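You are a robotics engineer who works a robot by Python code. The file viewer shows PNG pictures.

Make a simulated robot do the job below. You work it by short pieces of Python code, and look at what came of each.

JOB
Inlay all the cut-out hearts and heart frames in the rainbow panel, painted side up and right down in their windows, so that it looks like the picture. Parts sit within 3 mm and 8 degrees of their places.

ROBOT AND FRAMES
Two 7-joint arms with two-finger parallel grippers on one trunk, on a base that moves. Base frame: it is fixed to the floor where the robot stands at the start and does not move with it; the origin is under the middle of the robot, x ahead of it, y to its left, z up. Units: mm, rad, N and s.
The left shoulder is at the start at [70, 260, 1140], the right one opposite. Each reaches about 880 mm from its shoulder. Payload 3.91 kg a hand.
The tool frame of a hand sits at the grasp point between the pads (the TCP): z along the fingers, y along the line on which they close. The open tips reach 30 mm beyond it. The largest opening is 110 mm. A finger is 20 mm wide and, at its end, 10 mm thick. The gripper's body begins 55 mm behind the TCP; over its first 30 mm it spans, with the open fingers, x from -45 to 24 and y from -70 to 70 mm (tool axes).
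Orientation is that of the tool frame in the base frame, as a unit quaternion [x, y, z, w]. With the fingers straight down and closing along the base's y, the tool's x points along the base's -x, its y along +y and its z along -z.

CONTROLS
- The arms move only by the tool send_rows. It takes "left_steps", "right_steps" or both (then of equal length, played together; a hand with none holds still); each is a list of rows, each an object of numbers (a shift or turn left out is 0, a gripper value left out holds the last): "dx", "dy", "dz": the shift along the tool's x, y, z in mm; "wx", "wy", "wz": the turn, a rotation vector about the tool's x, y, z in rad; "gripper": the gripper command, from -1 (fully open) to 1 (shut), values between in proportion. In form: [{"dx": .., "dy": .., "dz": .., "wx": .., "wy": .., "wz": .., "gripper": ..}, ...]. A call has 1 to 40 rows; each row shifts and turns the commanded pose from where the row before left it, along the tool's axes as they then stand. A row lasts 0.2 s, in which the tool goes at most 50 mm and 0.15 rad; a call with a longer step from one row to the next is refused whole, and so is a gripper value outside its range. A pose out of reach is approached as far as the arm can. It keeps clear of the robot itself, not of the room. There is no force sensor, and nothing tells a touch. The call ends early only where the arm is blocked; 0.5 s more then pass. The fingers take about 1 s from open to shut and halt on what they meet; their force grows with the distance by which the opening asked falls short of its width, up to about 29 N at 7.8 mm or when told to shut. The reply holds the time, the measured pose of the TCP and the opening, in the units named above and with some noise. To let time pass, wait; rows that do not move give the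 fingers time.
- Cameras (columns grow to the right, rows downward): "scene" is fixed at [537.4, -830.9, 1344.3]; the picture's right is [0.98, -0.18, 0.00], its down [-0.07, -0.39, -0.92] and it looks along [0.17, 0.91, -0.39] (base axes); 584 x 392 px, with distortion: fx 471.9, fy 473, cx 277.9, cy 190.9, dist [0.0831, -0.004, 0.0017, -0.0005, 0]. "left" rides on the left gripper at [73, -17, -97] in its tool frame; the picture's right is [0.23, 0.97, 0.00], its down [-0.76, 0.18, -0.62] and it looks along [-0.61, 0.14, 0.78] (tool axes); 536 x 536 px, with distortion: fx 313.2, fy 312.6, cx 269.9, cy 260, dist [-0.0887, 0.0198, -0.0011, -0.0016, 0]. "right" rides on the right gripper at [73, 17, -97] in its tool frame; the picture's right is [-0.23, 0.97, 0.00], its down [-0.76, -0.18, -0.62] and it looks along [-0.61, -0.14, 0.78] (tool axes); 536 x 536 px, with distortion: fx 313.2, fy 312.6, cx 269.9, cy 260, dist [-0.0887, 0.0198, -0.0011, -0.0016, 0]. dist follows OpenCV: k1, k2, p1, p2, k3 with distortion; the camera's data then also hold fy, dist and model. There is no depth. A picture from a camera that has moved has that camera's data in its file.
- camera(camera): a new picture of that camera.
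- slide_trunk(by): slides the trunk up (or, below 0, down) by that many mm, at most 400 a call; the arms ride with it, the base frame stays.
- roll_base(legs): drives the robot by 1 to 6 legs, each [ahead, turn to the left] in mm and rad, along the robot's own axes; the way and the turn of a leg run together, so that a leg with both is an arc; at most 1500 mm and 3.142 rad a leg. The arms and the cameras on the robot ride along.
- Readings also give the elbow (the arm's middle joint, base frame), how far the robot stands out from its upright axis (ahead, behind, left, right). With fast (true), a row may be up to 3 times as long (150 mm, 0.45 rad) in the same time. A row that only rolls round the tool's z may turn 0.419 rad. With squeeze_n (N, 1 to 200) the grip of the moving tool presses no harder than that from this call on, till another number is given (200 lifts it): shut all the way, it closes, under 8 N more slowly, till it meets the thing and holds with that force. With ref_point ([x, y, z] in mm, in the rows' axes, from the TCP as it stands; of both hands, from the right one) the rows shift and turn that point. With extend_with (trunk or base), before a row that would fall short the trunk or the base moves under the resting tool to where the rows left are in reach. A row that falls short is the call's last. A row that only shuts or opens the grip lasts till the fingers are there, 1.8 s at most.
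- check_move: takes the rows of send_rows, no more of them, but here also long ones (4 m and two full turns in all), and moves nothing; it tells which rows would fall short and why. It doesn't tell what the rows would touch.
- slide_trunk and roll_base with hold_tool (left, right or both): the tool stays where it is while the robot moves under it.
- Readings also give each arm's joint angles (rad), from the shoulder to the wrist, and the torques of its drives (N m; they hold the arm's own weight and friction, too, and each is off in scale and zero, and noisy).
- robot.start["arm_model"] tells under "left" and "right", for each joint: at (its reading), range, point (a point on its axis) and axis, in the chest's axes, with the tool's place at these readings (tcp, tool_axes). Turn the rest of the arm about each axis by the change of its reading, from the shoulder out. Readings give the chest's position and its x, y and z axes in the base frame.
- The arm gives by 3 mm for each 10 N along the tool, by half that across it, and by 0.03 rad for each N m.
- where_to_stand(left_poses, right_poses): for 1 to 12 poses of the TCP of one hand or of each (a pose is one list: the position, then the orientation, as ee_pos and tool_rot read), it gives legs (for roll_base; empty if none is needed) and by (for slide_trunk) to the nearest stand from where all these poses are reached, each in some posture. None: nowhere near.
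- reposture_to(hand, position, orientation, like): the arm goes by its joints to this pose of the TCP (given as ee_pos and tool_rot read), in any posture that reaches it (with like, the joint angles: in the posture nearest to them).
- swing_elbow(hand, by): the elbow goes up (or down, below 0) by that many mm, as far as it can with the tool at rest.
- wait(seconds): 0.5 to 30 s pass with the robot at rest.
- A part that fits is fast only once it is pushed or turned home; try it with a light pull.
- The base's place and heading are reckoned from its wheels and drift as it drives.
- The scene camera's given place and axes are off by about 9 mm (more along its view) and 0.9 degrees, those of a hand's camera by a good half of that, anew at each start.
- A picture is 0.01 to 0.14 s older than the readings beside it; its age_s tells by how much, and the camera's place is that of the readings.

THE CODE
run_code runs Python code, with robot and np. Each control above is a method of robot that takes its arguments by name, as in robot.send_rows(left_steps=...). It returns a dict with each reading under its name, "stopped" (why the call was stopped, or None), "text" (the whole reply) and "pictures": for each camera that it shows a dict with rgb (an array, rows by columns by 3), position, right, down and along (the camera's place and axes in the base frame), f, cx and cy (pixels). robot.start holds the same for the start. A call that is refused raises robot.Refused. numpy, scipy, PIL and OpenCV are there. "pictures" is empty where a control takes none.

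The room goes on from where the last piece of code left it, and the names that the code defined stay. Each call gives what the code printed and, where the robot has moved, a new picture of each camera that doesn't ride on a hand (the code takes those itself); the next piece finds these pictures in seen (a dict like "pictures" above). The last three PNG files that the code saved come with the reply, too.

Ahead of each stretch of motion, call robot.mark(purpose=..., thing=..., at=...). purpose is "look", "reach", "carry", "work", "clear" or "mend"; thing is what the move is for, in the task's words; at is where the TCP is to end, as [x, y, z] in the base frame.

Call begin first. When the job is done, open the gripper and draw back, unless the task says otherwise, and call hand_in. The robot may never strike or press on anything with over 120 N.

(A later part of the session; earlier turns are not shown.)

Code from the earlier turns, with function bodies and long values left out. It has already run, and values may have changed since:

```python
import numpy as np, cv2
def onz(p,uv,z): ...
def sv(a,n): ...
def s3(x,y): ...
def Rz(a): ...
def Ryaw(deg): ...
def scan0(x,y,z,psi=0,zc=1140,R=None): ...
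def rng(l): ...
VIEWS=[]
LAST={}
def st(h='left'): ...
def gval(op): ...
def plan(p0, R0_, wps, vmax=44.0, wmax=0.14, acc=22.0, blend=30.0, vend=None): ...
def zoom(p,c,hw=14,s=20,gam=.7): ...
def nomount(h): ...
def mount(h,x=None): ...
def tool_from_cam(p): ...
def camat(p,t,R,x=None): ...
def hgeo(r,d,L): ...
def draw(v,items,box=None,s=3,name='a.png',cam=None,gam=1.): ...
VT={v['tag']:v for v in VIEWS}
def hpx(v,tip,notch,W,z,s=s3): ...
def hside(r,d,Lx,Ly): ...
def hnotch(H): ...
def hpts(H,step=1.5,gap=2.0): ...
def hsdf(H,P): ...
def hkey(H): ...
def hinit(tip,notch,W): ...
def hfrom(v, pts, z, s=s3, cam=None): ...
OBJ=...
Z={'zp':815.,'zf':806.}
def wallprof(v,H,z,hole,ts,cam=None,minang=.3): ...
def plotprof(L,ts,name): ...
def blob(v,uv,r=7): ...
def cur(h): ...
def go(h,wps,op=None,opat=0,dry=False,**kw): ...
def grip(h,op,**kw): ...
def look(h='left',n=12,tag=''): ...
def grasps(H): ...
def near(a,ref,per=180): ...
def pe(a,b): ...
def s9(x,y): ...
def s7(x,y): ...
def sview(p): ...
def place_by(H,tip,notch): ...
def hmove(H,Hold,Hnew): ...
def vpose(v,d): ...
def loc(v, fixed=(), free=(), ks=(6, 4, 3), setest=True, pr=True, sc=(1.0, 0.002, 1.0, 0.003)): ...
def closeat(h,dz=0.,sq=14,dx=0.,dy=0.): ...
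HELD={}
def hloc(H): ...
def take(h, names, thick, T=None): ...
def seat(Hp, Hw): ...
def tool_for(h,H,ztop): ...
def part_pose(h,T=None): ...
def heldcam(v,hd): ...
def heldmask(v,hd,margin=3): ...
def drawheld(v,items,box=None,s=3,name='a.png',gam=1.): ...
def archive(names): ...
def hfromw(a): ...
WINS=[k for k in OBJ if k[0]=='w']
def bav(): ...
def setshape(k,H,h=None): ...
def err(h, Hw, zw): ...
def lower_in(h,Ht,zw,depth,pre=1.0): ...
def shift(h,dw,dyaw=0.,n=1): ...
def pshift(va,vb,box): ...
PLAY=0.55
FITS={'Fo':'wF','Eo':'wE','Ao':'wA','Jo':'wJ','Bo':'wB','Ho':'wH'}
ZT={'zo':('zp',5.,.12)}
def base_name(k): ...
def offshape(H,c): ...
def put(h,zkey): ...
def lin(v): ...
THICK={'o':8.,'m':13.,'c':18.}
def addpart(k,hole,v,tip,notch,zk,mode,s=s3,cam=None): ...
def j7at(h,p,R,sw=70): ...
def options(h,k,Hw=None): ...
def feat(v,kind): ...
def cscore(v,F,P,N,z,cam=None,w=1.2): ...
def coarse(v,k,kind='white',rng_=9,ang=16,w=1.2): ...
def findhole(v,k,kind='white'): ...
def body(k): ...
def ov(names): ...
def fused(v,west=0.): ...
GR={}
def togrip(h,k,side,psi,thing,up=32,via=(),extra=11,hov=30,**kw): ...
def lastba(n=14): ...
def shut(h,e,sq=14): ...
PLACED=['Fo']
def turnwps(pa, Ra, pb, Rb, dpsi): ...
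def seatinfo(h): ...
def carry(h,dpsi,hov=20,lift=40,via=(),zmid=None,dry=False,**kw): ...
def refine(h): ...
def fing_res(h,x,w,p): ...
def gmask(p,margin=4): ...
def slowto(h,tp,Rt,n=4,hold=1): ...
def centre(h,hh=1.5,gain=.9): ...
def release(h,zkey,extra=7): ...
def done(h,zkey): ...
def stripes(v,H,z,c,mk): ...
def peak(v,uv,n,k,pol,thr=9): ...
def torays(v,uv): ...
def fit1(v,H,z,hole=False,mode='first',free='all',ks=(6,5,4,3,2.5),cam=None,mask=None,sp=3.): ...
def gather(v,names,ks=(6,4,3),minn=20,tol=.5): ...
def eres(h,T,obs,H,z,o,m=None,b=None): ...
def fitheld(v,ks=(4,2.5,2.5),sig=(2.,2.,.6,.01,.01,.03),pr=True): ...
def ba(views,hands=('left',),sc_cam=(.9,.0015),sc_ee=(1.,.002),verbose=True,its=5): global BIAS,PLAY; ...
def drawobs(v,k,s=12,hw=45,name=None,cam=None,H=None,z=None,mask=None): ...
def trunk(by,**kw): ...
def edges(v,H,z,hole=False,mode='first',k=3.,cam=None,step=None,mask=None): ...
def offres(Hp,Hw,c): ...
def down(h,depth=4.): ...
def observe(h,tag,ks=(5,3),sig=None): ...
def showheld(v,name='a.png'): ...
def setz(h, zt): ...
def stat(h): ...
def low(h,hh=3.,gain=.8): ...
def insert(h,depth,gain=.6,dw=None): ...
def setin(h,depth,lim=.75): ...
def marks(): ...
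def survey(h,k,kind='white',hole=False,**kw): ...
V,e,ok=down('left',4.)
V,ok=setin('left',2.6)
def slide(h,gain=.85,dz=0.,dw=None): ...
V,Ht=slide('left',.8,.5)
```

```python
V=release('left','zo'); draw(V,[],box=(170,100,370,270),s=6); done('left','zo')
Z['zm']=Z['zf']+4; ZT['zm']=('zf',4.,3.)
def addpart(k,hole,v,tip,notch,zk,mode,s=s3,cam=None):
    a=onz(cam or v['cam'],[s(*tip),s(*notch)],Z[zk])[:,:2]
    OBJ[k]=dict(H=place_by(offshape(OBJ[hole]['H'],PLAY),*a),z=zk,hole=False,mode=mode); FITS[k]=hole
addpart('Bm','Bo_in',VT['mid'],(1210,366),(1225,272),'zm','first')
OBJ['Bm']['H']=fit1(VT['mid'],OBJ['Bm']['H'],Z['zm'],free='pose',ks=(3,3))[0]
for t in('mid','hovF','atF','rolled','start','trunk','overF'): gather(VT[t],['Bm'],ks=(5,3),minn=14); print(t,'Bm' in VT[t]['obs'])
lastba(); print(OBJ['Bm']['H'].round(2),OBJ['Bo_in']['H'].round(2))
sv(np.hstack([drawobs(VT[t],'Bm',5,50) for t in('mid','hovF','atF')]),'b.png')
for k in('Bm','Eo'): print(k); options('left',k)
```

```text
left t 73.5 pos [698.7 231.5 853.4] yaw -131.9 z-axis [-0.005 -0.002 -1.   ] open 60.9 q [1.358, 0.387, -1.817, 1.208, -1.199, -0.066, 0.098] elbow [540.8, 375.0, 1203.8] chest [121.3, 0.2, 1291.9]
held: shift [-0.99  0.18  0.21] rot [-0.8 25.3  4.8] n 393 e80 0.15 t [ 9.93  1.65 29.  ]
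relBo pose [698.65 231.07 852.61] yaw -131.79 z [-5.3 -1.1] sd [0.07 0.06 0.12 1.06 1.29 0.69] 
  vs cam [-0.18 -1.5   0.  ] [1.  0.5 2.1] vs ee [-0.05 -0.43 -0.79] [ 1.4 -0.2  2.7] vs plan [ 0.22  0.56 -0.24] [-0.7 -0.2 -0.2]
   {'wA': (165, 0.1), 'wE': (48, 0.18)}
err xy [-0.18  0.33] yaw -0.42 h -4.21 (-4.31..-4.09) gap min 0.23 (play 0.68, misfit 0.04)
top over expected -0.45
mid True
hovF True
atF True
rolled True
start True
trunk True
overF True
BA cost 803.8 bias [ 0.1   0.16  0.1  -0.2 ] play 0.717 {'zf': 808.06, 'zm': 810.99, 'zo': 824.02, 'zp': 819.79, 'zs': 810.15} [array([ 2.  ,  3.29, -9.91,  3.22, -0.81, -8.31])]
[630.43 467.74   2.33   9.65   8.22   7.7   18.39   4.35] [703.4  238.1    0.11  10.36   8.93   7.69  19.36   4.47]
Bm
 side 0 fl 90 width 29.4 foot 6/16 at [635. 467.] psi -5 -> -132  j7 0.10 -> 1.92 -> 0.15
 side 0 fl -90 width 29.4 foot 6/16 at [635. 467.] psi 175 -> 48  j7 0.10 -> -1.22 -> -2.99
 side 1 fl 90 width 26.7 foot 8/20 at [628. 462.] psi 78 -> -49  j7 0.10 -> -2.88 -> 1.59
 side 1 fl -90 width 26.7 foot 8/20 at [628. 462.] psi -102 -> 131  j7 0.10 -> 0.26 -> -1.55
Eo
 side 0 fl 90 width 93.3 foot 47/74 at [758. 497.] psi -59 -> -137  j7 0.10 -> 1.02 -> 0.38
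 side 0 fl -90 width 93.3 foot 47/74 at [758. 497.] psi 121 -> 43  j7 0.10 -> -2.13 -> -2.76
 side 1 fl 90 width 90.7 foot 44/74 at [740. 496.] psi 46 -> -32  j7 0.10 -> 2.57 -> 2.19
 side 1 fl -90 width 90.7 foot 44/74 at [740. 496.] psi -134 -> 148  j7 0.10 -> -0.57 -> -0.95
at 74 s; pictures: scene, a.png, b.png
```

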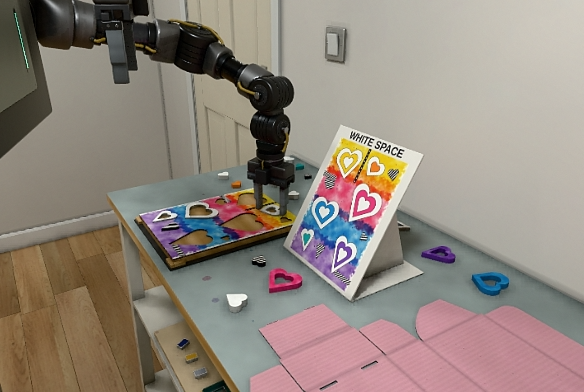

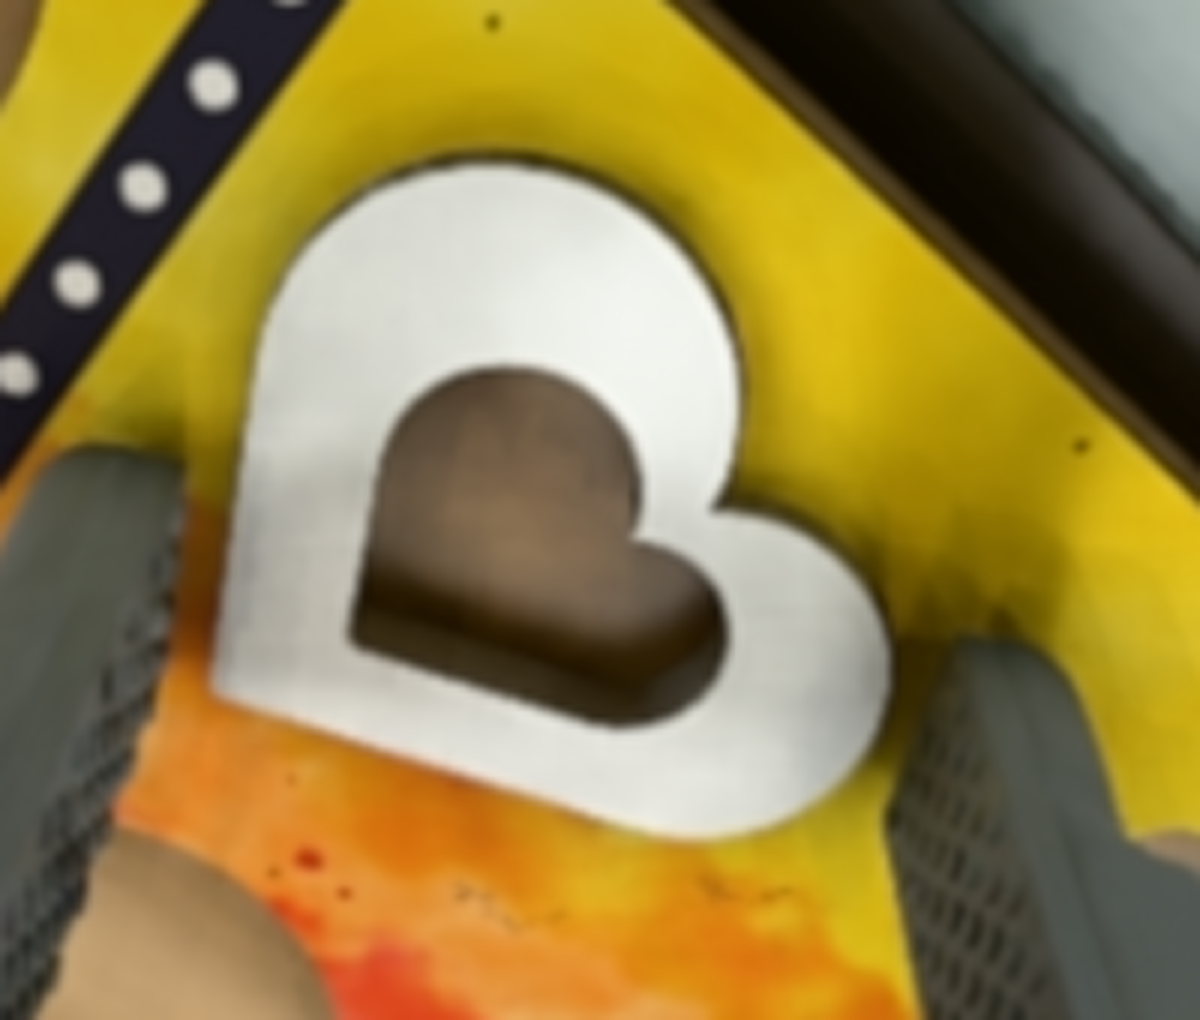

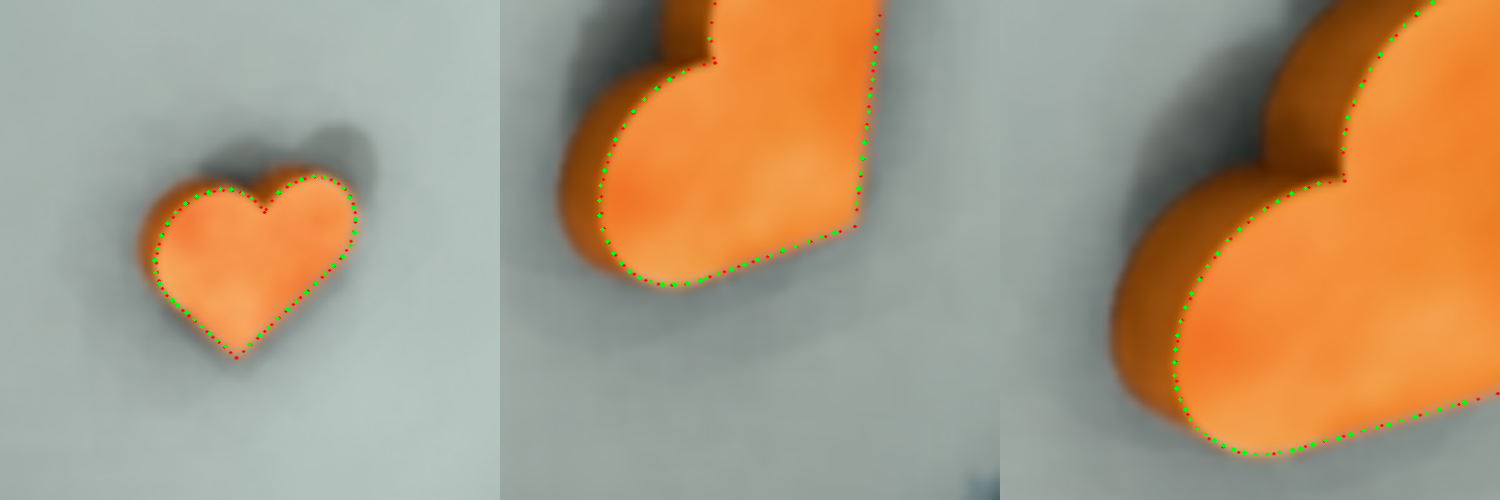

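```python
def walledge(v,H,z,hole,cam=None,minang=.35,tmax=22):
    ts=np.arange(-3,tmax,.1); r=wallprof(v,H,z,hole,ts,cam=cam,minang=minang)
    if r is None: return None
    g_=np.linalg.norm(np.gradient((r[0]/255)**2.2,axis=0),axis=1); return [(round(float(ts[i]),1),round(float(g_[i]*1e3),1)) for i in range(1,len(ts)-1) if g_[i]>g_[i-1] and g_[i]>g_[i+1] and g_[i]>.15*g_.max()]
print(walledge(VT['hovF'],OBJ['Bm']['H'],Z['zm'],False),walledge(VT['atF'],OBJ['Bm']['H'],Z['zm'],False))
print('window',walledge(VT['inIs'],OBJ['wJ']['H'],Z['zp'],True,minang=.6,tmax=8),walledge(VT['lowHo'],OBJ['wJ']['H'],Z['zp'],True,minang=.6,tmax=8))
ZT['zo']=('zp',4.3,.4); THICK['m']=11.; ZT['zm']=('zf',3.,.2)
V=togrip('left','Bm',1,-102,'orange heart',up=28,hov=26)
survey('left','Bm','sat',rng_=5,ang=8)
```

```text
[(-0.1, 20.6), (0.3, 20.4), (11.5, 6.1), (12.1, 6.1), (13.4, 3.5)] [(0.1, 32.2), (11.2, 6.2), (11.5, 6.1)]
window [(-0.2, 17.4)] [(-1.9, 21.2), (-0.2, 40.1), (4.0, 16.5), (6.4, 9.7)]
left t 76.0 pos [627.1 462.3 868.5] yaw -101.8 z-axis [ 0.004  0.001 -1.   ] open 37.9 q [1.342, 0.937, -1.758, 1.435, -1.178, -0.089, 0.284] elbow [428.3, 547.3, 1225.2] chest [119.0, 0.7, 1289.8]
coarse Bm 60.0 [ 0.19  1.05 -0.07]
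Bm fit [630.43 468.41   2.33   9.66   8.18   7.69  18.44   4.46] 0.1 81 | expected [ 9.65  8.22  7.7  18.39  4.35]
BA cost 759.8 bias [ 0.11  0.13  0.06 -0.17] play 0.704 {'zf': 807.98, 'zm': 810.97, 'zo': 823.91, 'zp': 819.86, 'zs': 810.07} [array([ 1.99,  3.27, -9.9 ,  3.15, -0.8 , -8.41])]
['Bm'] [630.43 467.8    2.33   9.64   8.2    7.71  18.44   4.36] dx [ 0.03 -0.71  0.12]
at 76 s; pictures: scene, a.png
```

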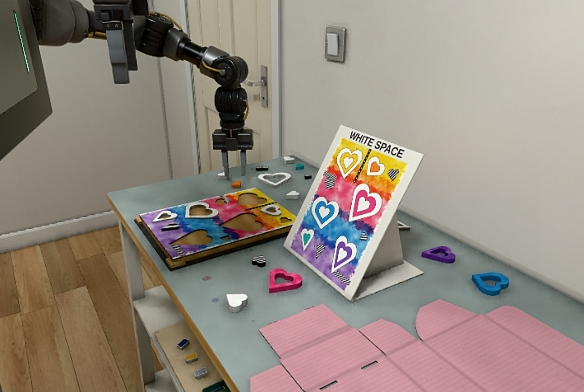

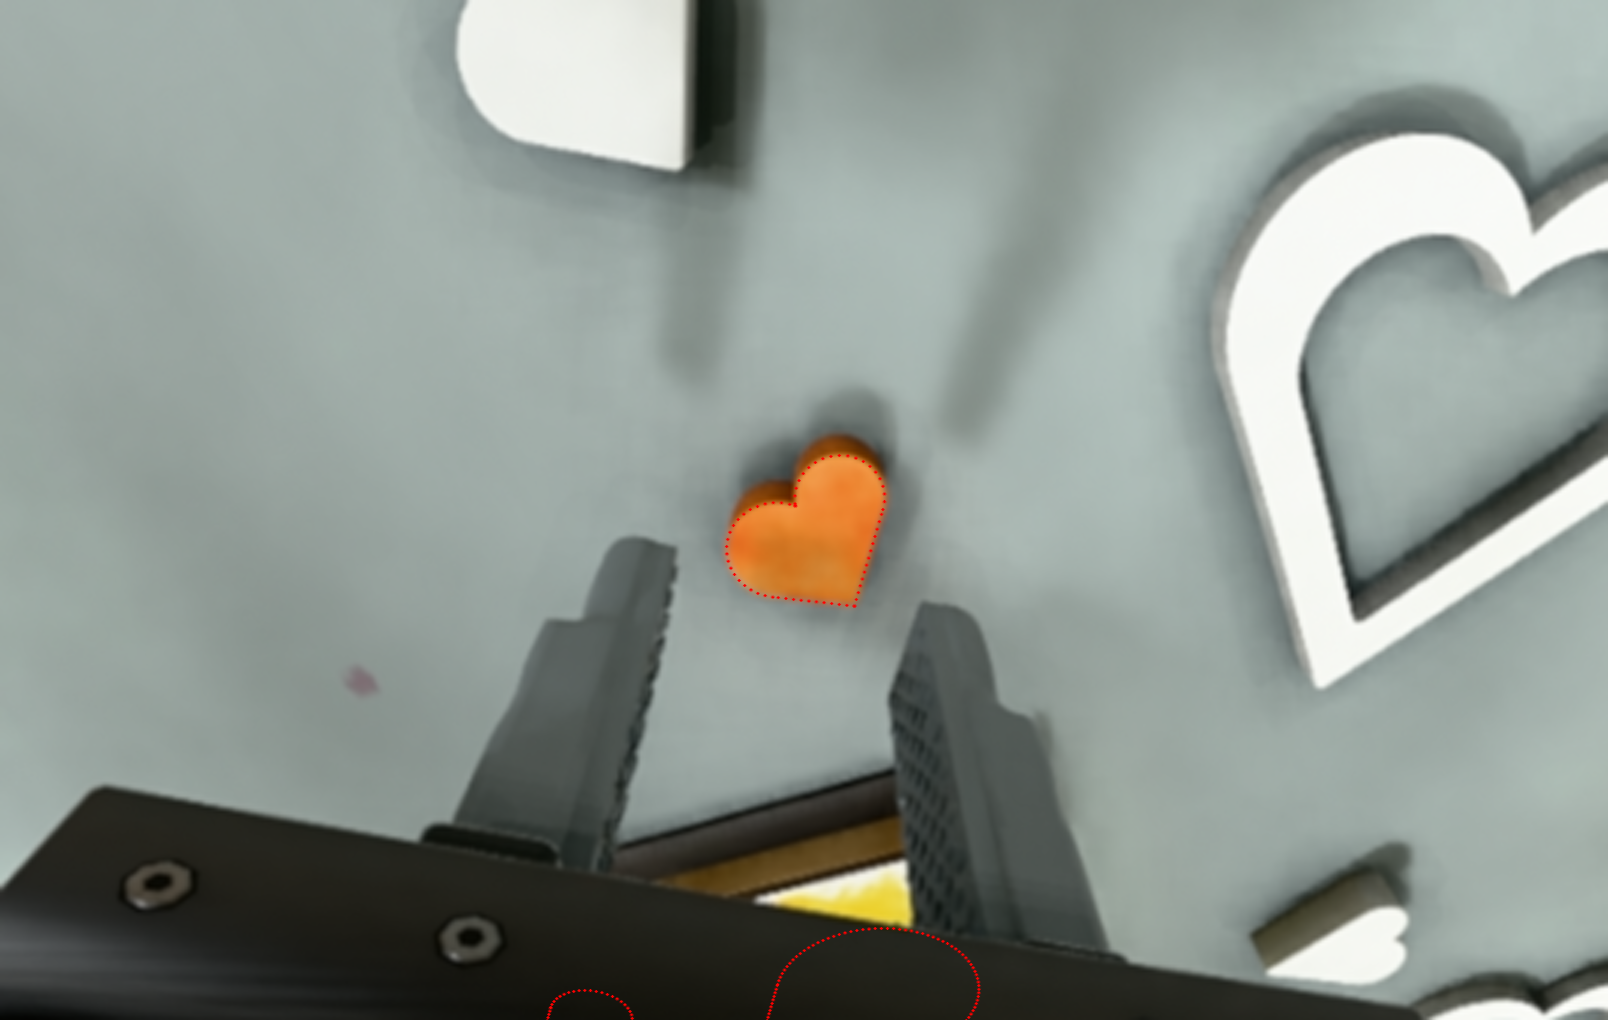

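```python
ZT['zo']=('zp',4.,.15); TABLE=['Eo']
def marks():
    filled={FITS[k] for k in PLACED}; cur_={G['k'] for G in GR.values()}
    return [k for k in WINS if k not in filled]+[n for k in PLACED for n in body(k) if n not in filled and OBJ[n]['mode']!='stripe']+[n for k in TABLE if k not in cur_ and k not in PLACED for n in body(k)]
findhole(V,'Eo'); gather(V,marks(),ks=(5,3)); lastba()
def shut(h,e,sq=14):
    G=GR[h];k=G['k']; dz=e[2]-30+G['depth']
    closeat(h,dz if (dz>1.0 or dz<-1.2) else 0.,sq)
    archive(body(k)); zt=Z[OBJ[k]['z']]; take(h,body(k),THICK[k[1]]); v=look(h,tag='grip'+k); fitheld(v,sig=(2,3,.6,.003,.003,.06),ks=(8,4,2.5,2.5)); print('width',round(G['w'],2))
    T=loc(v,marks(),ks=(5,3)); n=sum(len(o[1]) for o in v['obs'].values()); zl=(T[1].T@(np.r_[part_pose(h)[0][:2],zt]-T[0]))[2]; print('top in tool by landmarks %.2f (%d points)'%(zl,n))
    if OBJ[k]['H'][3]<12.5: w=.7 if n>60 else .25; setz(h,w*zl+(1-w)*HELD[h]['t'][2])
    return v
V,e,ok=down('left',5.)
if ok:
    V=shut('left',e,12)
    V,Ht=carry('left',-127,lift=45,hov=14); showheld(V)
else: draw(V,ov(body('Bm')))
```

```text
hole 45.7 0.7 [749.98 502.72   1.51  18.64  20.91  16.45  53.84   1.81] 0.1 126
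BA cost 770.3 bias [ 0.12  0.13  0.06 -0.17] play 0.709 {'zf': 807.97, 'zm': 811.07, 'zo': 823.92, 'zp': 819.89, 'zs': 810.08} [array([ 1.99,  3.25, -9.9 ,  3.05, -0.8 , -8.4 ])]
left t 77.2 pos [627.8 460.1 834.1] yaw -101.3 z-axis [-0.001  0.002 -1.   ] open 37.9 q [1.29, 0.89, -1.799, 1.351, -1.1, -0.079, 0.262] elbow [434.4, 536.9, 1210.8] chest [120.6, 1.0, 1290.1]
atBm pose [628.09 460.9  834.74] yaw -101.33 z [-2.5  2.5] sd [0.07 0.12 0.17 1.35 1.13 0.94] 
  vs cam [-0.06 -0.28 -0.35] [ 1.1  1.9 -0.6] vs ee [0.29 0.8  0.64] [ 0.9  1.2 -0.7] vs plan [-0.32 -0.88 -1.33] [2.5 2.5 2.7]
   {'Eo': (144, 0.08), 'Eo_in': (102, 0.13), 'Bm': (99, 0.14)}
grasp in tool [ 0.74  0.2  23.67] yaw 0.3
left t 78.5 pos [629.5 460.2 836.1] yaw -101.3 z-axis [-0.003  0.    -1.   ] open 26.3 q [1.293, 0.888, -1.798, 1.349, -1.103, -0.075, 0.26] elbow [434.4, 536.9, 1210.8] chest [120.4, 0.9, 1290.1]
held: shift [ 0.21 -0.51 -0.46] rot [-0.7 -1.3  6.2] n 86 e80 0.23 t [ 7.25  0.38 24.55]
width 26.65
gripBm pose [629.21 460.65 836.31] yaw -101.36 z [-2.8  0.3] sd [0.07 0.12 0.22 1.34 1.43 0.94] 
  vs cam [ 0.36 -0.31 -0.44] [ 1.1 -0.1 -1.5] vs ee [-0.29  0.45  0.21] [-0.   0.  -1.4] vs plan [ 1.11 -0.24  0.24] [-2.2  0.3 -0.6]
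   {'Eo': (148, 0.1), 'Eo_in': (106, 0.13)}
top in tool by landmarks 25.24 (254 points)
left t 83.1 pos [698.9 245.7 874.7] yaw 131.3 z-axis [ 0.001  0.002 -1.   ] open 26.3 q [1.501, 0.396, -2.058, 1.312, -1.056, 0.059, -1.475] elbow [546.0, 384.7, 1252.3] chest [120.2, -0.1, 1293.0]
held: shift [ 0.11  0.25 -0.03] rot [-0.1 -1.1  2.5] n 80 e80 0.31 t [ 7.11  0.68 25.  ]
overBm pose [698.6  245.86 873.97] yaw 131.35 z [1.  1.9] sd [0.03 0.06 0.08 0.89 0.62 0.3 ] 
  vs cam [0.7  0.05 1.3 ] [ 0.1  0.8 -0.6] vs ee [-0.3   0.16 -0.73] [ 0.1 -0.1  0.4] vs plan [-0.38  2.19  0.04] [2.  3.9 1.5]
   {'wC': (93, 0.17), 'wA': (36, 0.24), 'wE': (212, 0.16), 'wJ': (71, 0.14), 'Bo': (88, 0.17), 'Bo_in': (35, 0.4)}
err xy [-0.63  2.03] yaw -0.06 h 14.04 (13.97..14.14) gap min -1.37 (play 0.74, misfit 0.05)
at 83 s; pictures: scene, a.png
```

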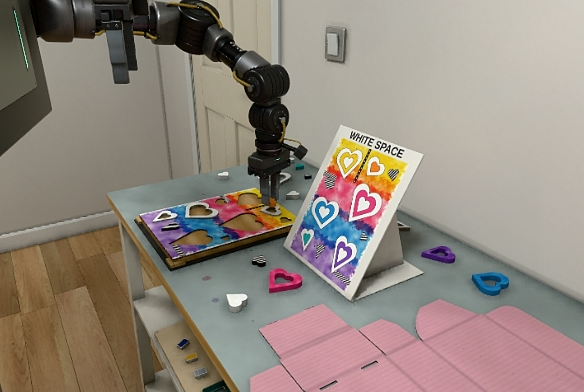

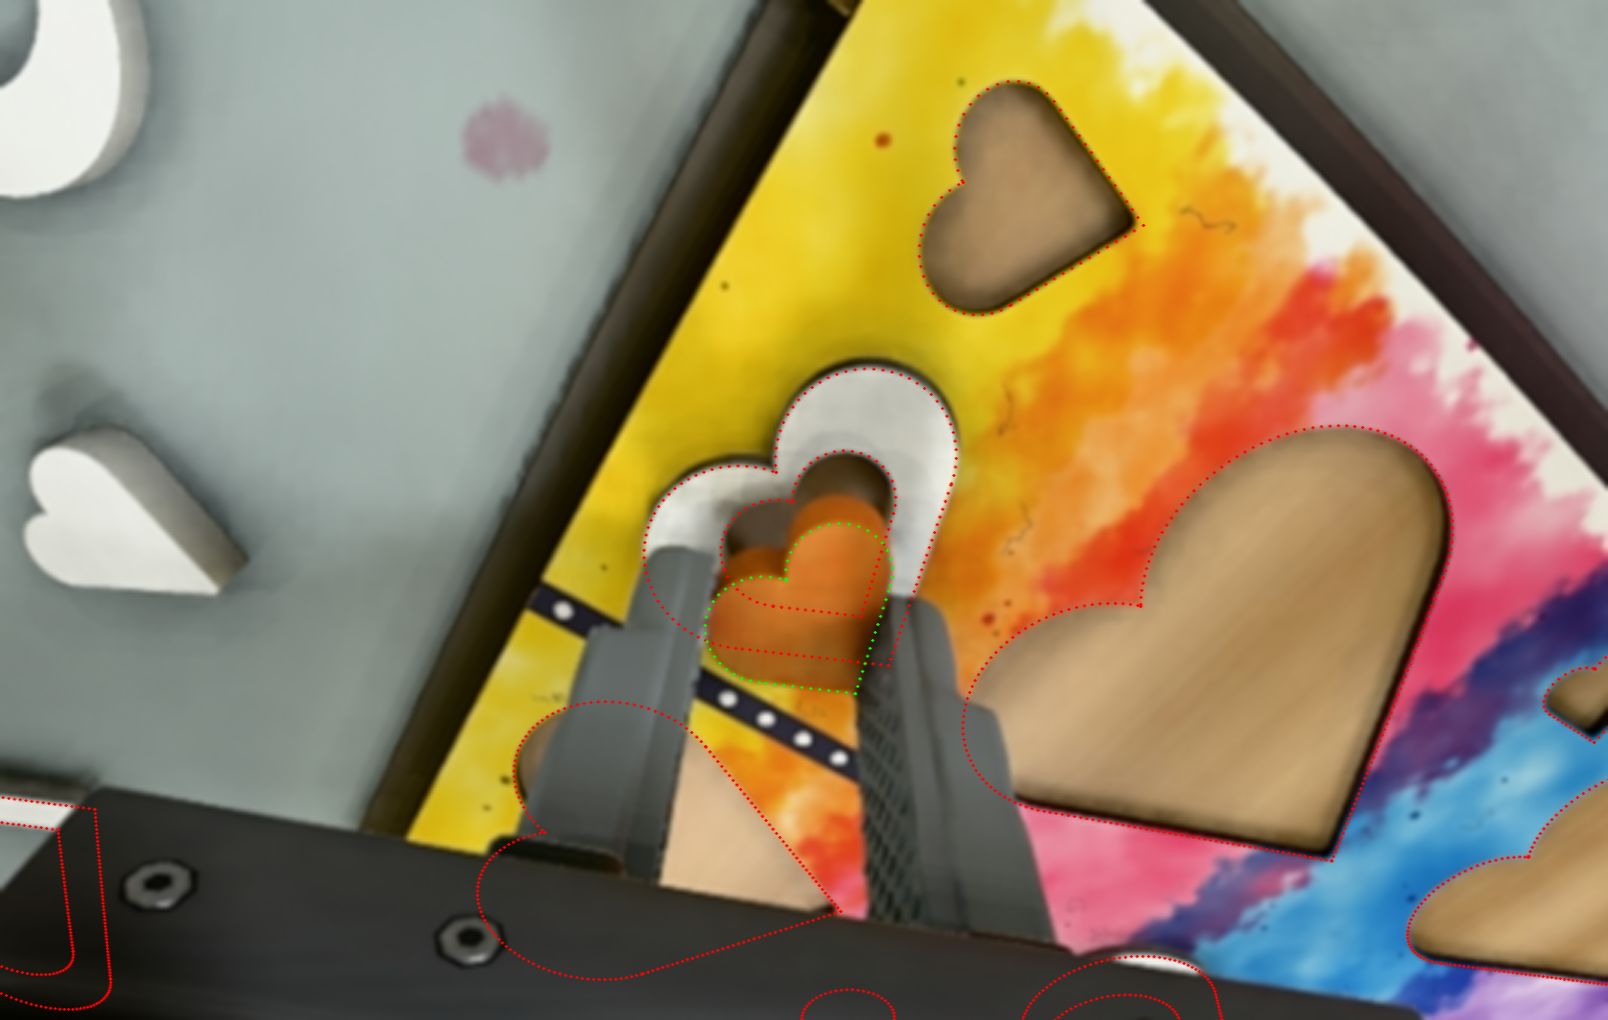

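```python
def heldzoom(v,k,name=None,s=8,hw=50): hd=v['held']; return drawobs(v,k,s,hw,name,cam=heldcam(v,hd),H=hd['H'][k],z=0.,mask=gmask(v,3))
lastba(); err('left',OBJ['Bo_in']['H'],Z['zo'])
a1=heldzoom(V,'Bm')
V,ok=setin('left',5.2,.65); print(ok)
sv(np.hstack([a1,heldzoom(V,'Bm')]),'a.png')
```

```text
BA cost 827.0 bias [ 0.11  0.14  0.07 -0.16] play 0.713 {'zf': 808.02, 'zm': 811.11, 'zo': 823.94, 'zp': 819.91, 'zs': 810.11} [array([ 1.99,  3.25, -9.9 ,  3.02, -0.82, -8.36])]
err xy [-0.64  2.06] yaw -0.02 h 14.03 (13.96..14.12) gap min -1.40 (play 0.73, misfit 0.05)
held: shift [-0.   -0.06 -0.04] rot [ 0.  -1.3 -2.2] n 86 e80 0.38 t [ 7.1   0.62 24.96]
lowBm pose [699.34 242.79 863.17] yaw 131.39 z [10.2  0.8] sd [0.03 0.05 0.08 0.88 0.59 0.31] 
  vs cam [ 0.62 -0.69 -0.66] [-1.4  0.7  0.8] vs ee [-0.26  1.09  0.57] [-0.6  1.4  1.1] vs plan [ 0.39 -1.51  0.26] [ 1.2 -5.5  0.3]
   {'wC': (100, 0.1), 'wA': (23, 0.23), 'wE': (202, 0.16), 'wJ': (57, 0.16), 'Bo': (98, 0.17)}
err xy [ 0.5 -1. ] yaw 0.14 h 3.31 (3.25..3.37) gap min -0.38 (play 0.73, misfit 0.05)
held: shift [ 0.06  0.03 -0.04] rot [ 0.  -1.4 -0.8] n 86 e80 0.33 t [ 7.17  0.65 24.92]
cenBm pose [698.62 243.34 862.28] yaw 131.39 z [10.6  0.3] sd [0.03 0.05 0.08 0.88 0.59 0.3 ] 
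  vs cam [ 1.47 -1.28 -0.61] [-1.   0.3 -0.6] vs ee [ 0.22  1.04 -0.42] [-1.1  0.9  1.1] vs plan [-0.49 -0.18  0.82] [ 2.2 -4.1  2.4]
   {'wC': (100, 0.12), 'wA': (23, 0.19), 'wE': (205, 0.16), 'wJ': (57, 0.17), 'Bo': (88, 0.15)}
err xy [-0.19 -0.53] yaw 0.18 h 2.47 (2.41..2.53) gap min 0.15 (play 0.73, misfit 0.05)
held: shift [ 0.06 -0.01 -0.14] rot [  2.6 -19.4   3.4] n 87 e80 0.17 t [ 7.23  0.64 24.79]
inBm pose [699.23 244.37 854.12] yaw 131.38 z [9.3 1.8] sd [0.03 0.04 0.08 0.9  0.57 0.31] 
  vs cam [ 0.19 -0.33  0.77] [2.3 1.  0.2] vs ee [-0.27  1.37 -0.38] [ 1.4 -0.4  1. ] vs plan [ 0.49  0.71 -0.5 ] [ 1.5  1.3 -0.1]
   {'wC': (105, 0.15), 'wE': (214, 0.16), 'wJ': (45, 0.2), 'Bo': (100, 0.33)}
err xy [0.29 0.69] yaw -0.00 h -5.57 (-5.93..-5.18) gap min -0.02 (play 0.73, misfit 0.05)
True
at 87 s; pictures: scene, a.png
```

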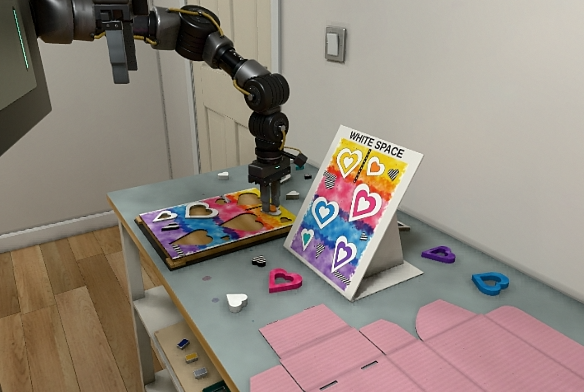

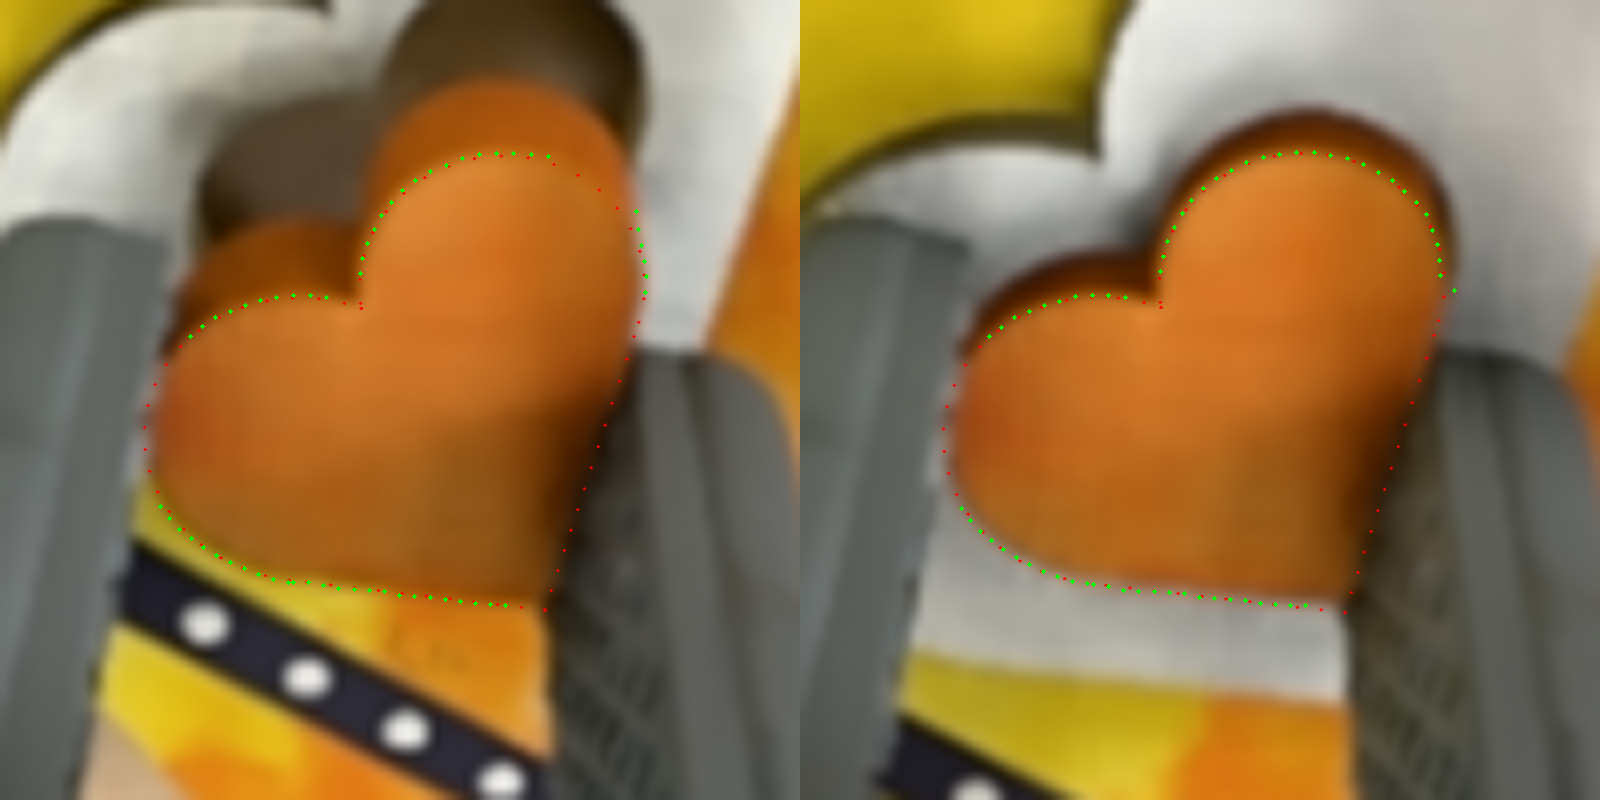

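```python
Z['zmp']=Z['zo']+3; ZT['zmp']=('zo',3.,.15)
def hosts(k):
    o=[]
    while FITS.get(k,'w')[0]!='w': k=FITS[k][:-3]; o.append(k)
    return o
def done(h,zkey):
    v=VIEWS[-1]; k=GR[h]['k']; put(h,zkey); PLACED.append(k); v['obs'].pop(FITS[k],None); m=v['mask']
    for u in VIEWS[-4:-1]:
        if u['tag'][:2] in('in','sl'): u['obs']={}
    hs=[n for x in hosts(k) for n in body(x)]; keep={n:v['obs'].pop(n) for n in hs if n in v['obs']}
    if hs: archive(hs); v['obs'].update(keep)
    v['mask']=gmask(v)
    if OBJ[k]['mode']!='stripe': gather(v,body(k),ks=(3,))
    v['mask']=m; GR.pop(h)
V=release('left','zmp'); draw(V,[],box=(170,100,370,270),s=6,name='b.png'); done('left','zmp')
g=grasps(OBJ['Eo']['H'])[1]
for zc in(1290,1250,1220): print(zc,[rng([s for s,q in scan0(g[0][0]-119,g[0][1],z,zc=zc)]) for z in(834,870)])
```

```text
left t 87.8 pos [699.6 243.1 854.3] yaw 131.3 z-axis [ 0.009  0.    -1.   ] open 33.0 q [1.463, 0.384, -2.066, 1.272, -1.021, 0.045, -1.494] elbow [542.5, 379.2, 1242.1] chest [120.0, -0.3, 1293.0]
held: shift [-0.06  0.7  -0.34] rot [9.1 0.9 2.1] n 134 e80 0.29 t [ 7.16  1.36 26.87]
relBm pose [699.41 244.67 853.95] yaw 131.39 z [9.7 0. ] sd [0.03 0.04 0.07 0.82 0.55 0.31] 
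  vs cam [ 0.3  -0.23  0.78] [0.4 0.5 0.1] vs ee [-0.19  1.57 -0.35] [-0.3 -0.7  1. ] vs plan [ 0.18  0.3  -0.17] [-1.8 -0.4  0.1]
   {'wC': (105, 0.1), 'wA': (21, 0.21), 'wE': (206, 0.15), 'wJ': (45, 0.17), 'Bo': (107, 0.16)}
err xy [-0.    0.57] yaw -0.12 h -7.82 (-8.22..-7.39) gap min 0.17 (play 0.73, misfit 0.05)
top over expected 0.17
Traceback (most recent call last):
  File "code69", line 18, in <module>
    for zc in(1290,1250,1220): print(zc,[rng([s for s,q in scan0(g[0][0]-119,g[0][1],z,zc=zc)]) for z in(834,870)])
                                                           ~~~~~^^^^^^^^^^^^^^^^^^^^^^^^^^^^^
  File "code11", line 5, in scan0
    for br,q,PP in aik(np.array([x,y,z-zc],float),Ryaw(psi) if R is None else R,np.radians(sw)):
                   ~~~^^^^^^^^^^^^^^^^^^^^^^^^^^^^^^^^^^^^^^^^^^^^^^^^^^^^^^^^^^^^^^^^^^^^^^^^^
  File "code9", line 27, in aik
    Ru=np.c_[np.cross(-a4,-ua),-a4,-ua]
       ~~~~~^^^^^^^^^^^^^^^^^^^^^^^^^^^
ValueError: all the input arrays must have same number of dimensions, but the array at index 0 has 3 dimension(s) and the array at index 1 has 2 dimension(s)
at 88 s; pictures: scene, b.png
```

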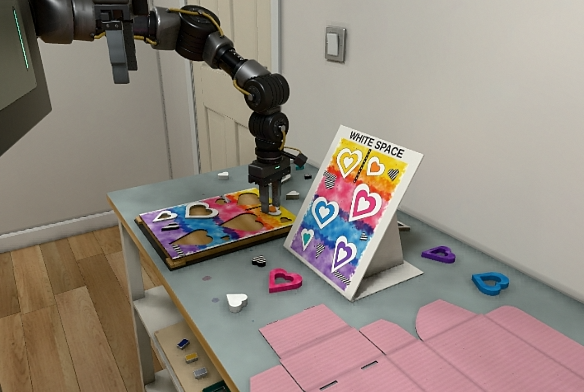

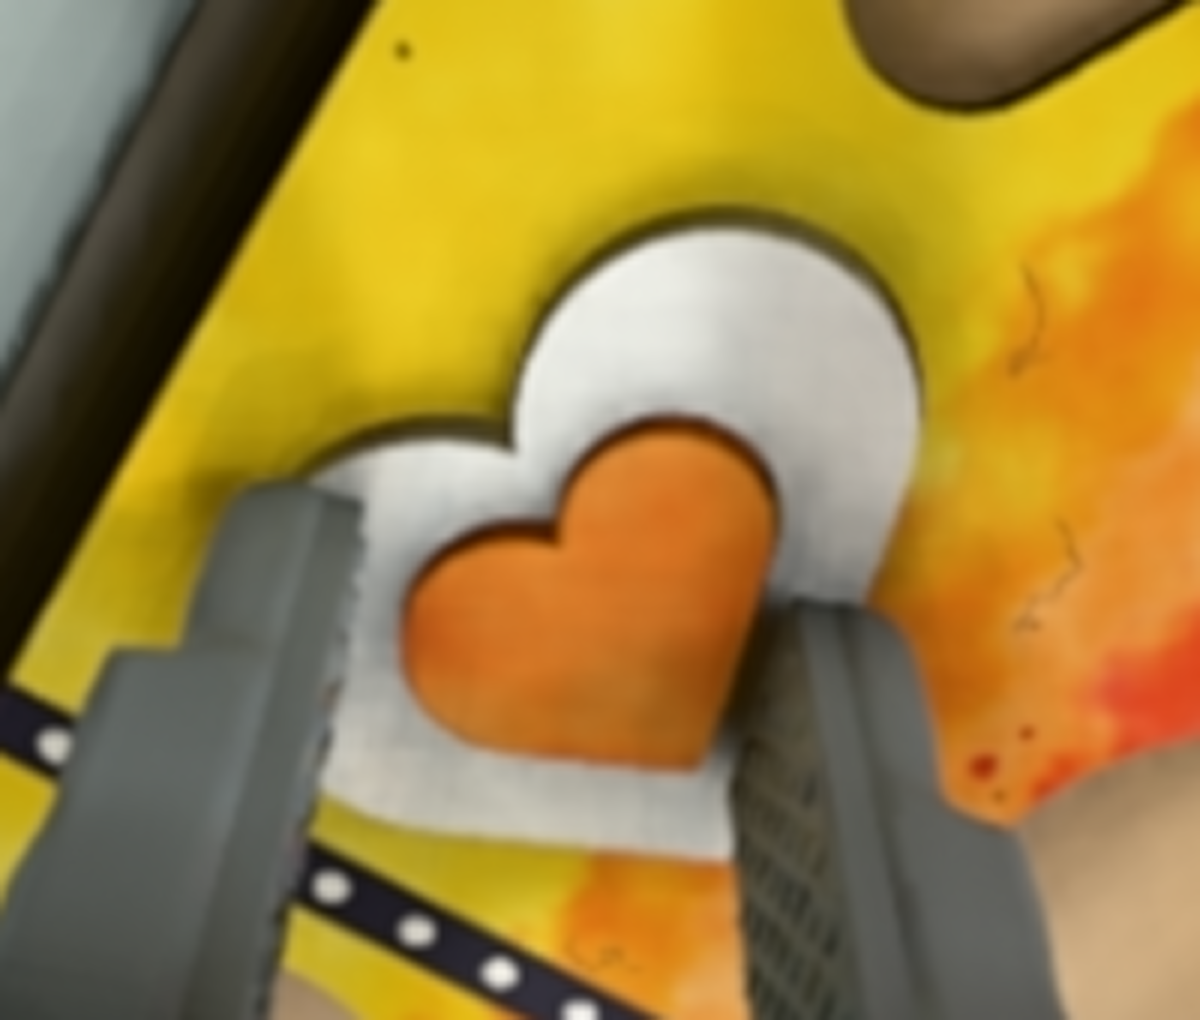

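```python
a1=0.08186938006802864; a2=0.132781220070552
g=grasps(OBJ['Eo']['H'])[1]
for zc in(1290,1250,1220): print(zc,[rng([s for s,q in scan0(g[0][0]-119,g[0][1],z,zc=zc)]) for z in(834,870)])
p0,R0_=cur('left'); go('left',[(p0+[0,0,30],R0_),(np.r_[g[0],875],Ryaw(-134)),(np.r_[g[0],833],Ryaw(-134))],dry=True)
```

```text
1290 ['4:5', '4:7']
1250 ['4:7', '4:10']
1220 ['4:9', '4:9']
16 every row is in reach
at 88 s; pictures: scene
```

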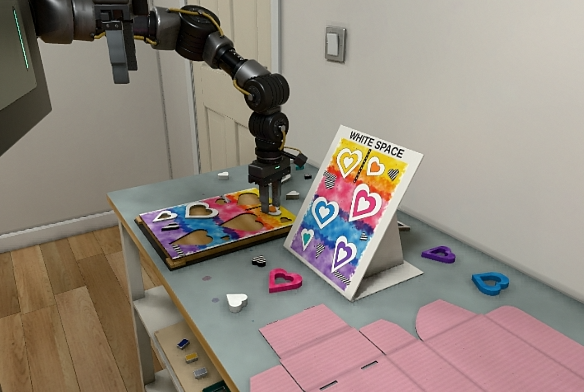

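```python
def fclear(c,psi,op,names):
    Q=Rz(np.radians(psi))[:2,:2]; P=np.array([[x,s*y] for s in(-1,1) for x in np.linspace(-10.5,10.5,8) for y in np.linspace(op/2,op/2+11,5)])@Q.T+c
    o=sorted((float(hsdf(OBJ[k]['H'],P).min().round(1)),k) for k in names); return o[:2]
def options(h,k,Hw=None):
    H=OBJ[k]['H']; Hw=OBJ[FITS[k]]['H'] if Hw is None else Hw; j0=LAST[h+'_joint angles'][6]
    Ht=H.copy();Ht[:3]=Hw[:3]; dth=np.degrees(Hw[2]-H[2])
    for si,(g,gt) in enumerate(zip(grasps(H),grasps(Ht))):
        for fl in(90,-90):
            ps=near(g[1]+fl,0,360); pt=near(ps+dth,0,360)
            a=j7at(h,np.r_[g[0],835],Ryaw(ps)); b=j7at(h,np.r_[gt[0],852],Ryaw(pt))
            print(f' side {si} width {g[2]:.1f} foot {g[3]:.0f}/{g[4]:.0f} at {g[0].round()} psi {ps:.0f} -> {pt:.0f}  j7 {j0:.2f} -> {a if a is None else round(a,2)} -> {b if b is None else round(b,2)}',fclear(gt[0],pt,g[2]+7,[n for n in PLACED if n not in hosts(k)]))
options('left','Eo')
GR['left']=dict(k='Eo',side=1,psi=-134,thing='big white heart frame'); g=grasps(OBJ['Eo']['H'])[1]; ps=near(g[1]+90,-134); p0,R0_=cur('left')
robot.mark(purpose='reach',thing='big white heart frame',at=[float(g[0][0]),float(g[0][1]),834.])
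go('left',[(p0+[0,0,28],R0_),(np.r_[g[0],935],Ryaw(ps))],op=g[2]+12,opat=3,blend=18); trunk(-65); st()
V=look(tag='hovEo'); fused(V); gather(V,body('Eo')+marks(),ks=(7,5,3)); print(list(V['obs'])); lastba(); _=draw(V,ov(body('Eo')+marks()))
```

```text
side 0 width 93.3 foot 47/74 at [758. 497.] psi -59 -> -137  j7 -1.49 -> None -> 0.37 [(23.8, 'Fo'), (62.7, 'Bo')]
 side 0 width 93.3 foot 47/74 at [758. 497.] psi 121 -> 43  j7 -1.49 -> None -> -2.77 [(23.8, 'Fo'), (62.7, 'Bo')]
 side 1 width 90.7 foot 44/74 at [740. 496.] psi 46 -> -32  j7 -1.49 -> 2.52 -> 2.18 [(5.6, 'Bo'), (15.4, 'Bm')]
 side 1 width 90.7 foot 44/74 at [740. 496.] psi -134 -> 148  j7 -1.49 -> -0.62 -> -0.96 [(5.6, 'Bo'), (15.4, 'Bm')]
chest 1293.0 -> 1227.4
left t 92.7 pos [741.1 494.5 866.5] yaw -133.9 z-axis [-0.001 -0.003 -1.   ] open 103.4 q [1.499, 0.602, -1.939, 0.674, -1.262, 0.281, -0.646] elbow [513.9, 450.8, 1192.5] chest [120.4, 0.1, 1227.4]
['Eo', 'Eo_in']
BA cost 941.4 bias [ 0.1   0.14  0.06 -0.15] play 0.697 {'zf': 807.98, 'zm': 811.04, 'zmp': 827.02, 'zo': 823.92, 'zp': 819.92, 'zs': 810.07} [array([ 1.99,  3.24, -9.89,  2.9 , -0.83, -8.22])]
at 93 s; pictures: scene, a.png
```

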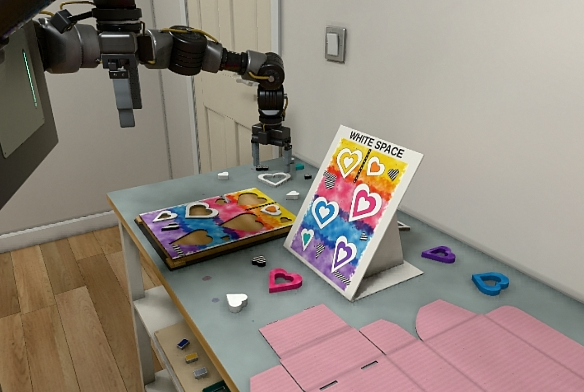

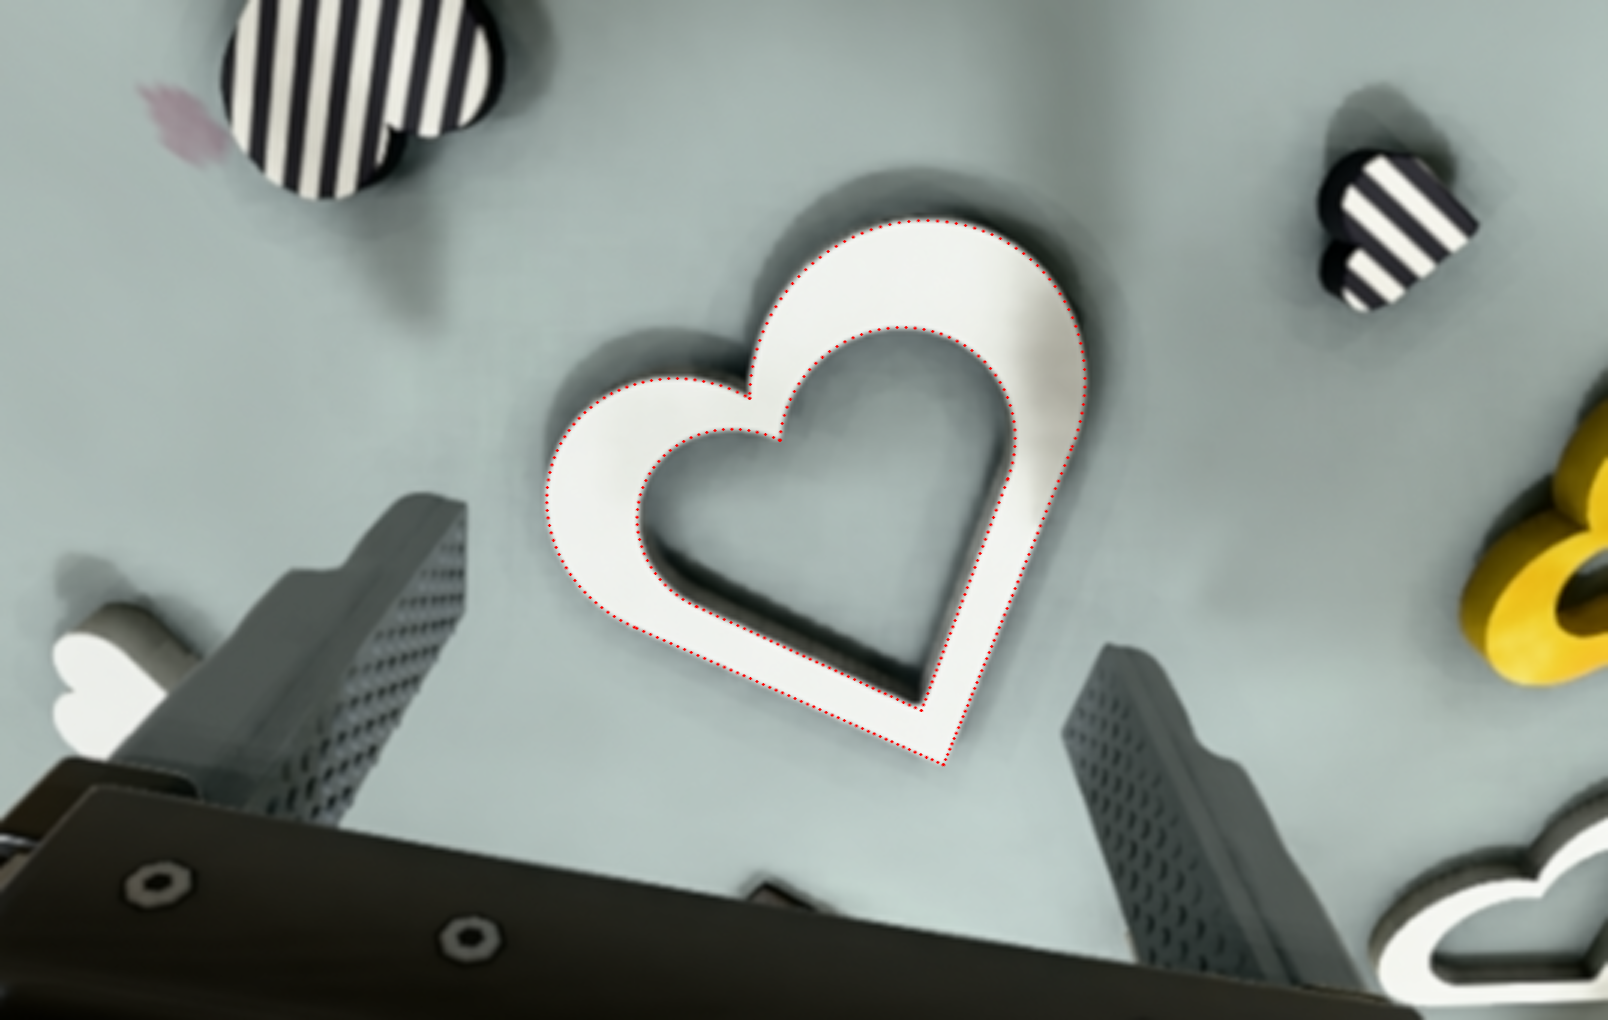

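```python
V,e,ok=down('left',4.2)
if ok:
    V=shut('left',e,16)
    V,Ht=carry('left',-78,lift=48,hov=16); Ht=refine('left'); showheld(V)
else: draw(V,ov(body('Eo')))
```

```text
left t 94.2 pos [741.6 497.1 832.7] yaw -133.8 z-axis [-0.003 -0.003 -1.   ] open 103.4 q [1.429, 0.55, -1.974, 0.559, -1.201, 0.333, -0.675] elbow [522.4, 434.2, 1167.1] chest [120.6, 0.4, 1227.3]
atEo pose [741.24 496.66 833.82] yaw -133.94 z [-2.9 -3.5] sd [0.71 0.71 0.05 0.93 1.1  1.66] 
  vs cam [0.36 0.44 0.26] [0.6 0.3 0.7] vs ee [-0.36 -0.44  1.12] [-0.1 -0.  -1.7] vs plan [1.13 0.54 0.04] [-3.5  2.9 -3.8]
   {'Eo': (344, 0.09), 'Eo_in': (240, 0.09)}
grasp in tool [-0.9  -0.1  25.84] yaw 0.2
left t 95.5 pos [741.7 496.7 832.8] yaw -133.8 z-axis [-0.004 -0.002 -1.   ] open 90.1 q [1.429, 0.55, -1.974, 0.56, -1.203, 0.33, -0.674] elbow [519.4, 435.2, 1168.8] chest [120.7, 0.3, 1227.3]
held: shift [ 0.51 -0.01  0.03] rot [-2.  -1.  -2.3] n 716 e80 0.12 t [14.73 -1.8  25.8 ]
width 90.74
gripEo pose [741.21 496.49 833.64] yaw -133.87 z [-4.2 -1.7] sd [0.71 0.71 0.71 1.66 1.66 1.66] 
  vs cam [ 0.49  0.21 -0.84] [ 0.1 -0.2  0.2] vs ee [-0.49 -0.21  0.84] [-0.1  0.5 -0.5] vs plan [-0.03 -0.17 -0.18] [1.8 1.3 1.2]
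   {}
top in tool by landmarks 25.60 (0 points)
left t 98.9 pos [625.7 196.3 867.1] yaw 147.4 z-axis [-0.003  0.005 -1.   ] open 90.1 q [1.592, 0.443, -1.929, 1.752, -1.229, -0.045, -0.846] elbow [541.6, 395.8, 1213.0] chest [120.0, 0.4, 1218.8]
held: shift [ 0.01 -0.    0.  ] rot [-0.4  0.9  0.2] n 716 e80 0.15 t [14.74 -1.8  25.81]
overEo pose [624.61 197.14 866.93] yaw 147.31 z [-1.   4.8] sd [0.04 0.04 0.04 0.64 0.83 0.25] 
  vs cam [ 0.69  1.01 -0.64] [ 0.3  0.3 -1.5] vs ee [-1.09  0.84 -0.17] [-0.2 -1.7 -1. ] vs plan [-0.03 -1.06 -2.85] [ 1.6 -1.1  2.7]
   {'wA': (47, 0.14), 'wG': (56, 0.2), 'wE': (71, 0.18), 'wJ': (48, 0.18), 'Bo': (151, 0.15), 'Bm': (84, 0.53)}
err xy [ 0.03 -0.98] yaw 0.14 h 13.15 (13.03..13.21) gap min -0.33 (play 0.66, misfit 0.06)
BA cost 996.1 bias [ 0.1   0.15  0.06 -0.15] play 0.686 {'zf': 807.93, 'zm': 810.95, 'zmp': 827.1, 'zo': 823.9, 'zp': 819.9, 'zs': 810.05} [array([ 2.01,  3.26, -9.89,  3.01, -0.93, -8.07])]
held: shift [-0.   -0.    0.01] rot [ 0.2 -0.1 -0. ] n 716 e80 0.15 t [14.74 -1.8  25.82]
wE [638.   191.77   0.13  26.42  29.69  23.49  76.65   2.23] {'wA': 0.11, 'wG': 0.15, 'wE': 0.16, 'wJ': 0.16, 'Bo': 0.1, 'Bm': 0.44}
err xy [ 0.02 -1.03] yaw 0.16 h 13.13 (13.00..13.20) gap min -0.38 (play 0.65, misfit 0.05)
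at 99 s; pictures: scene, a.png
```

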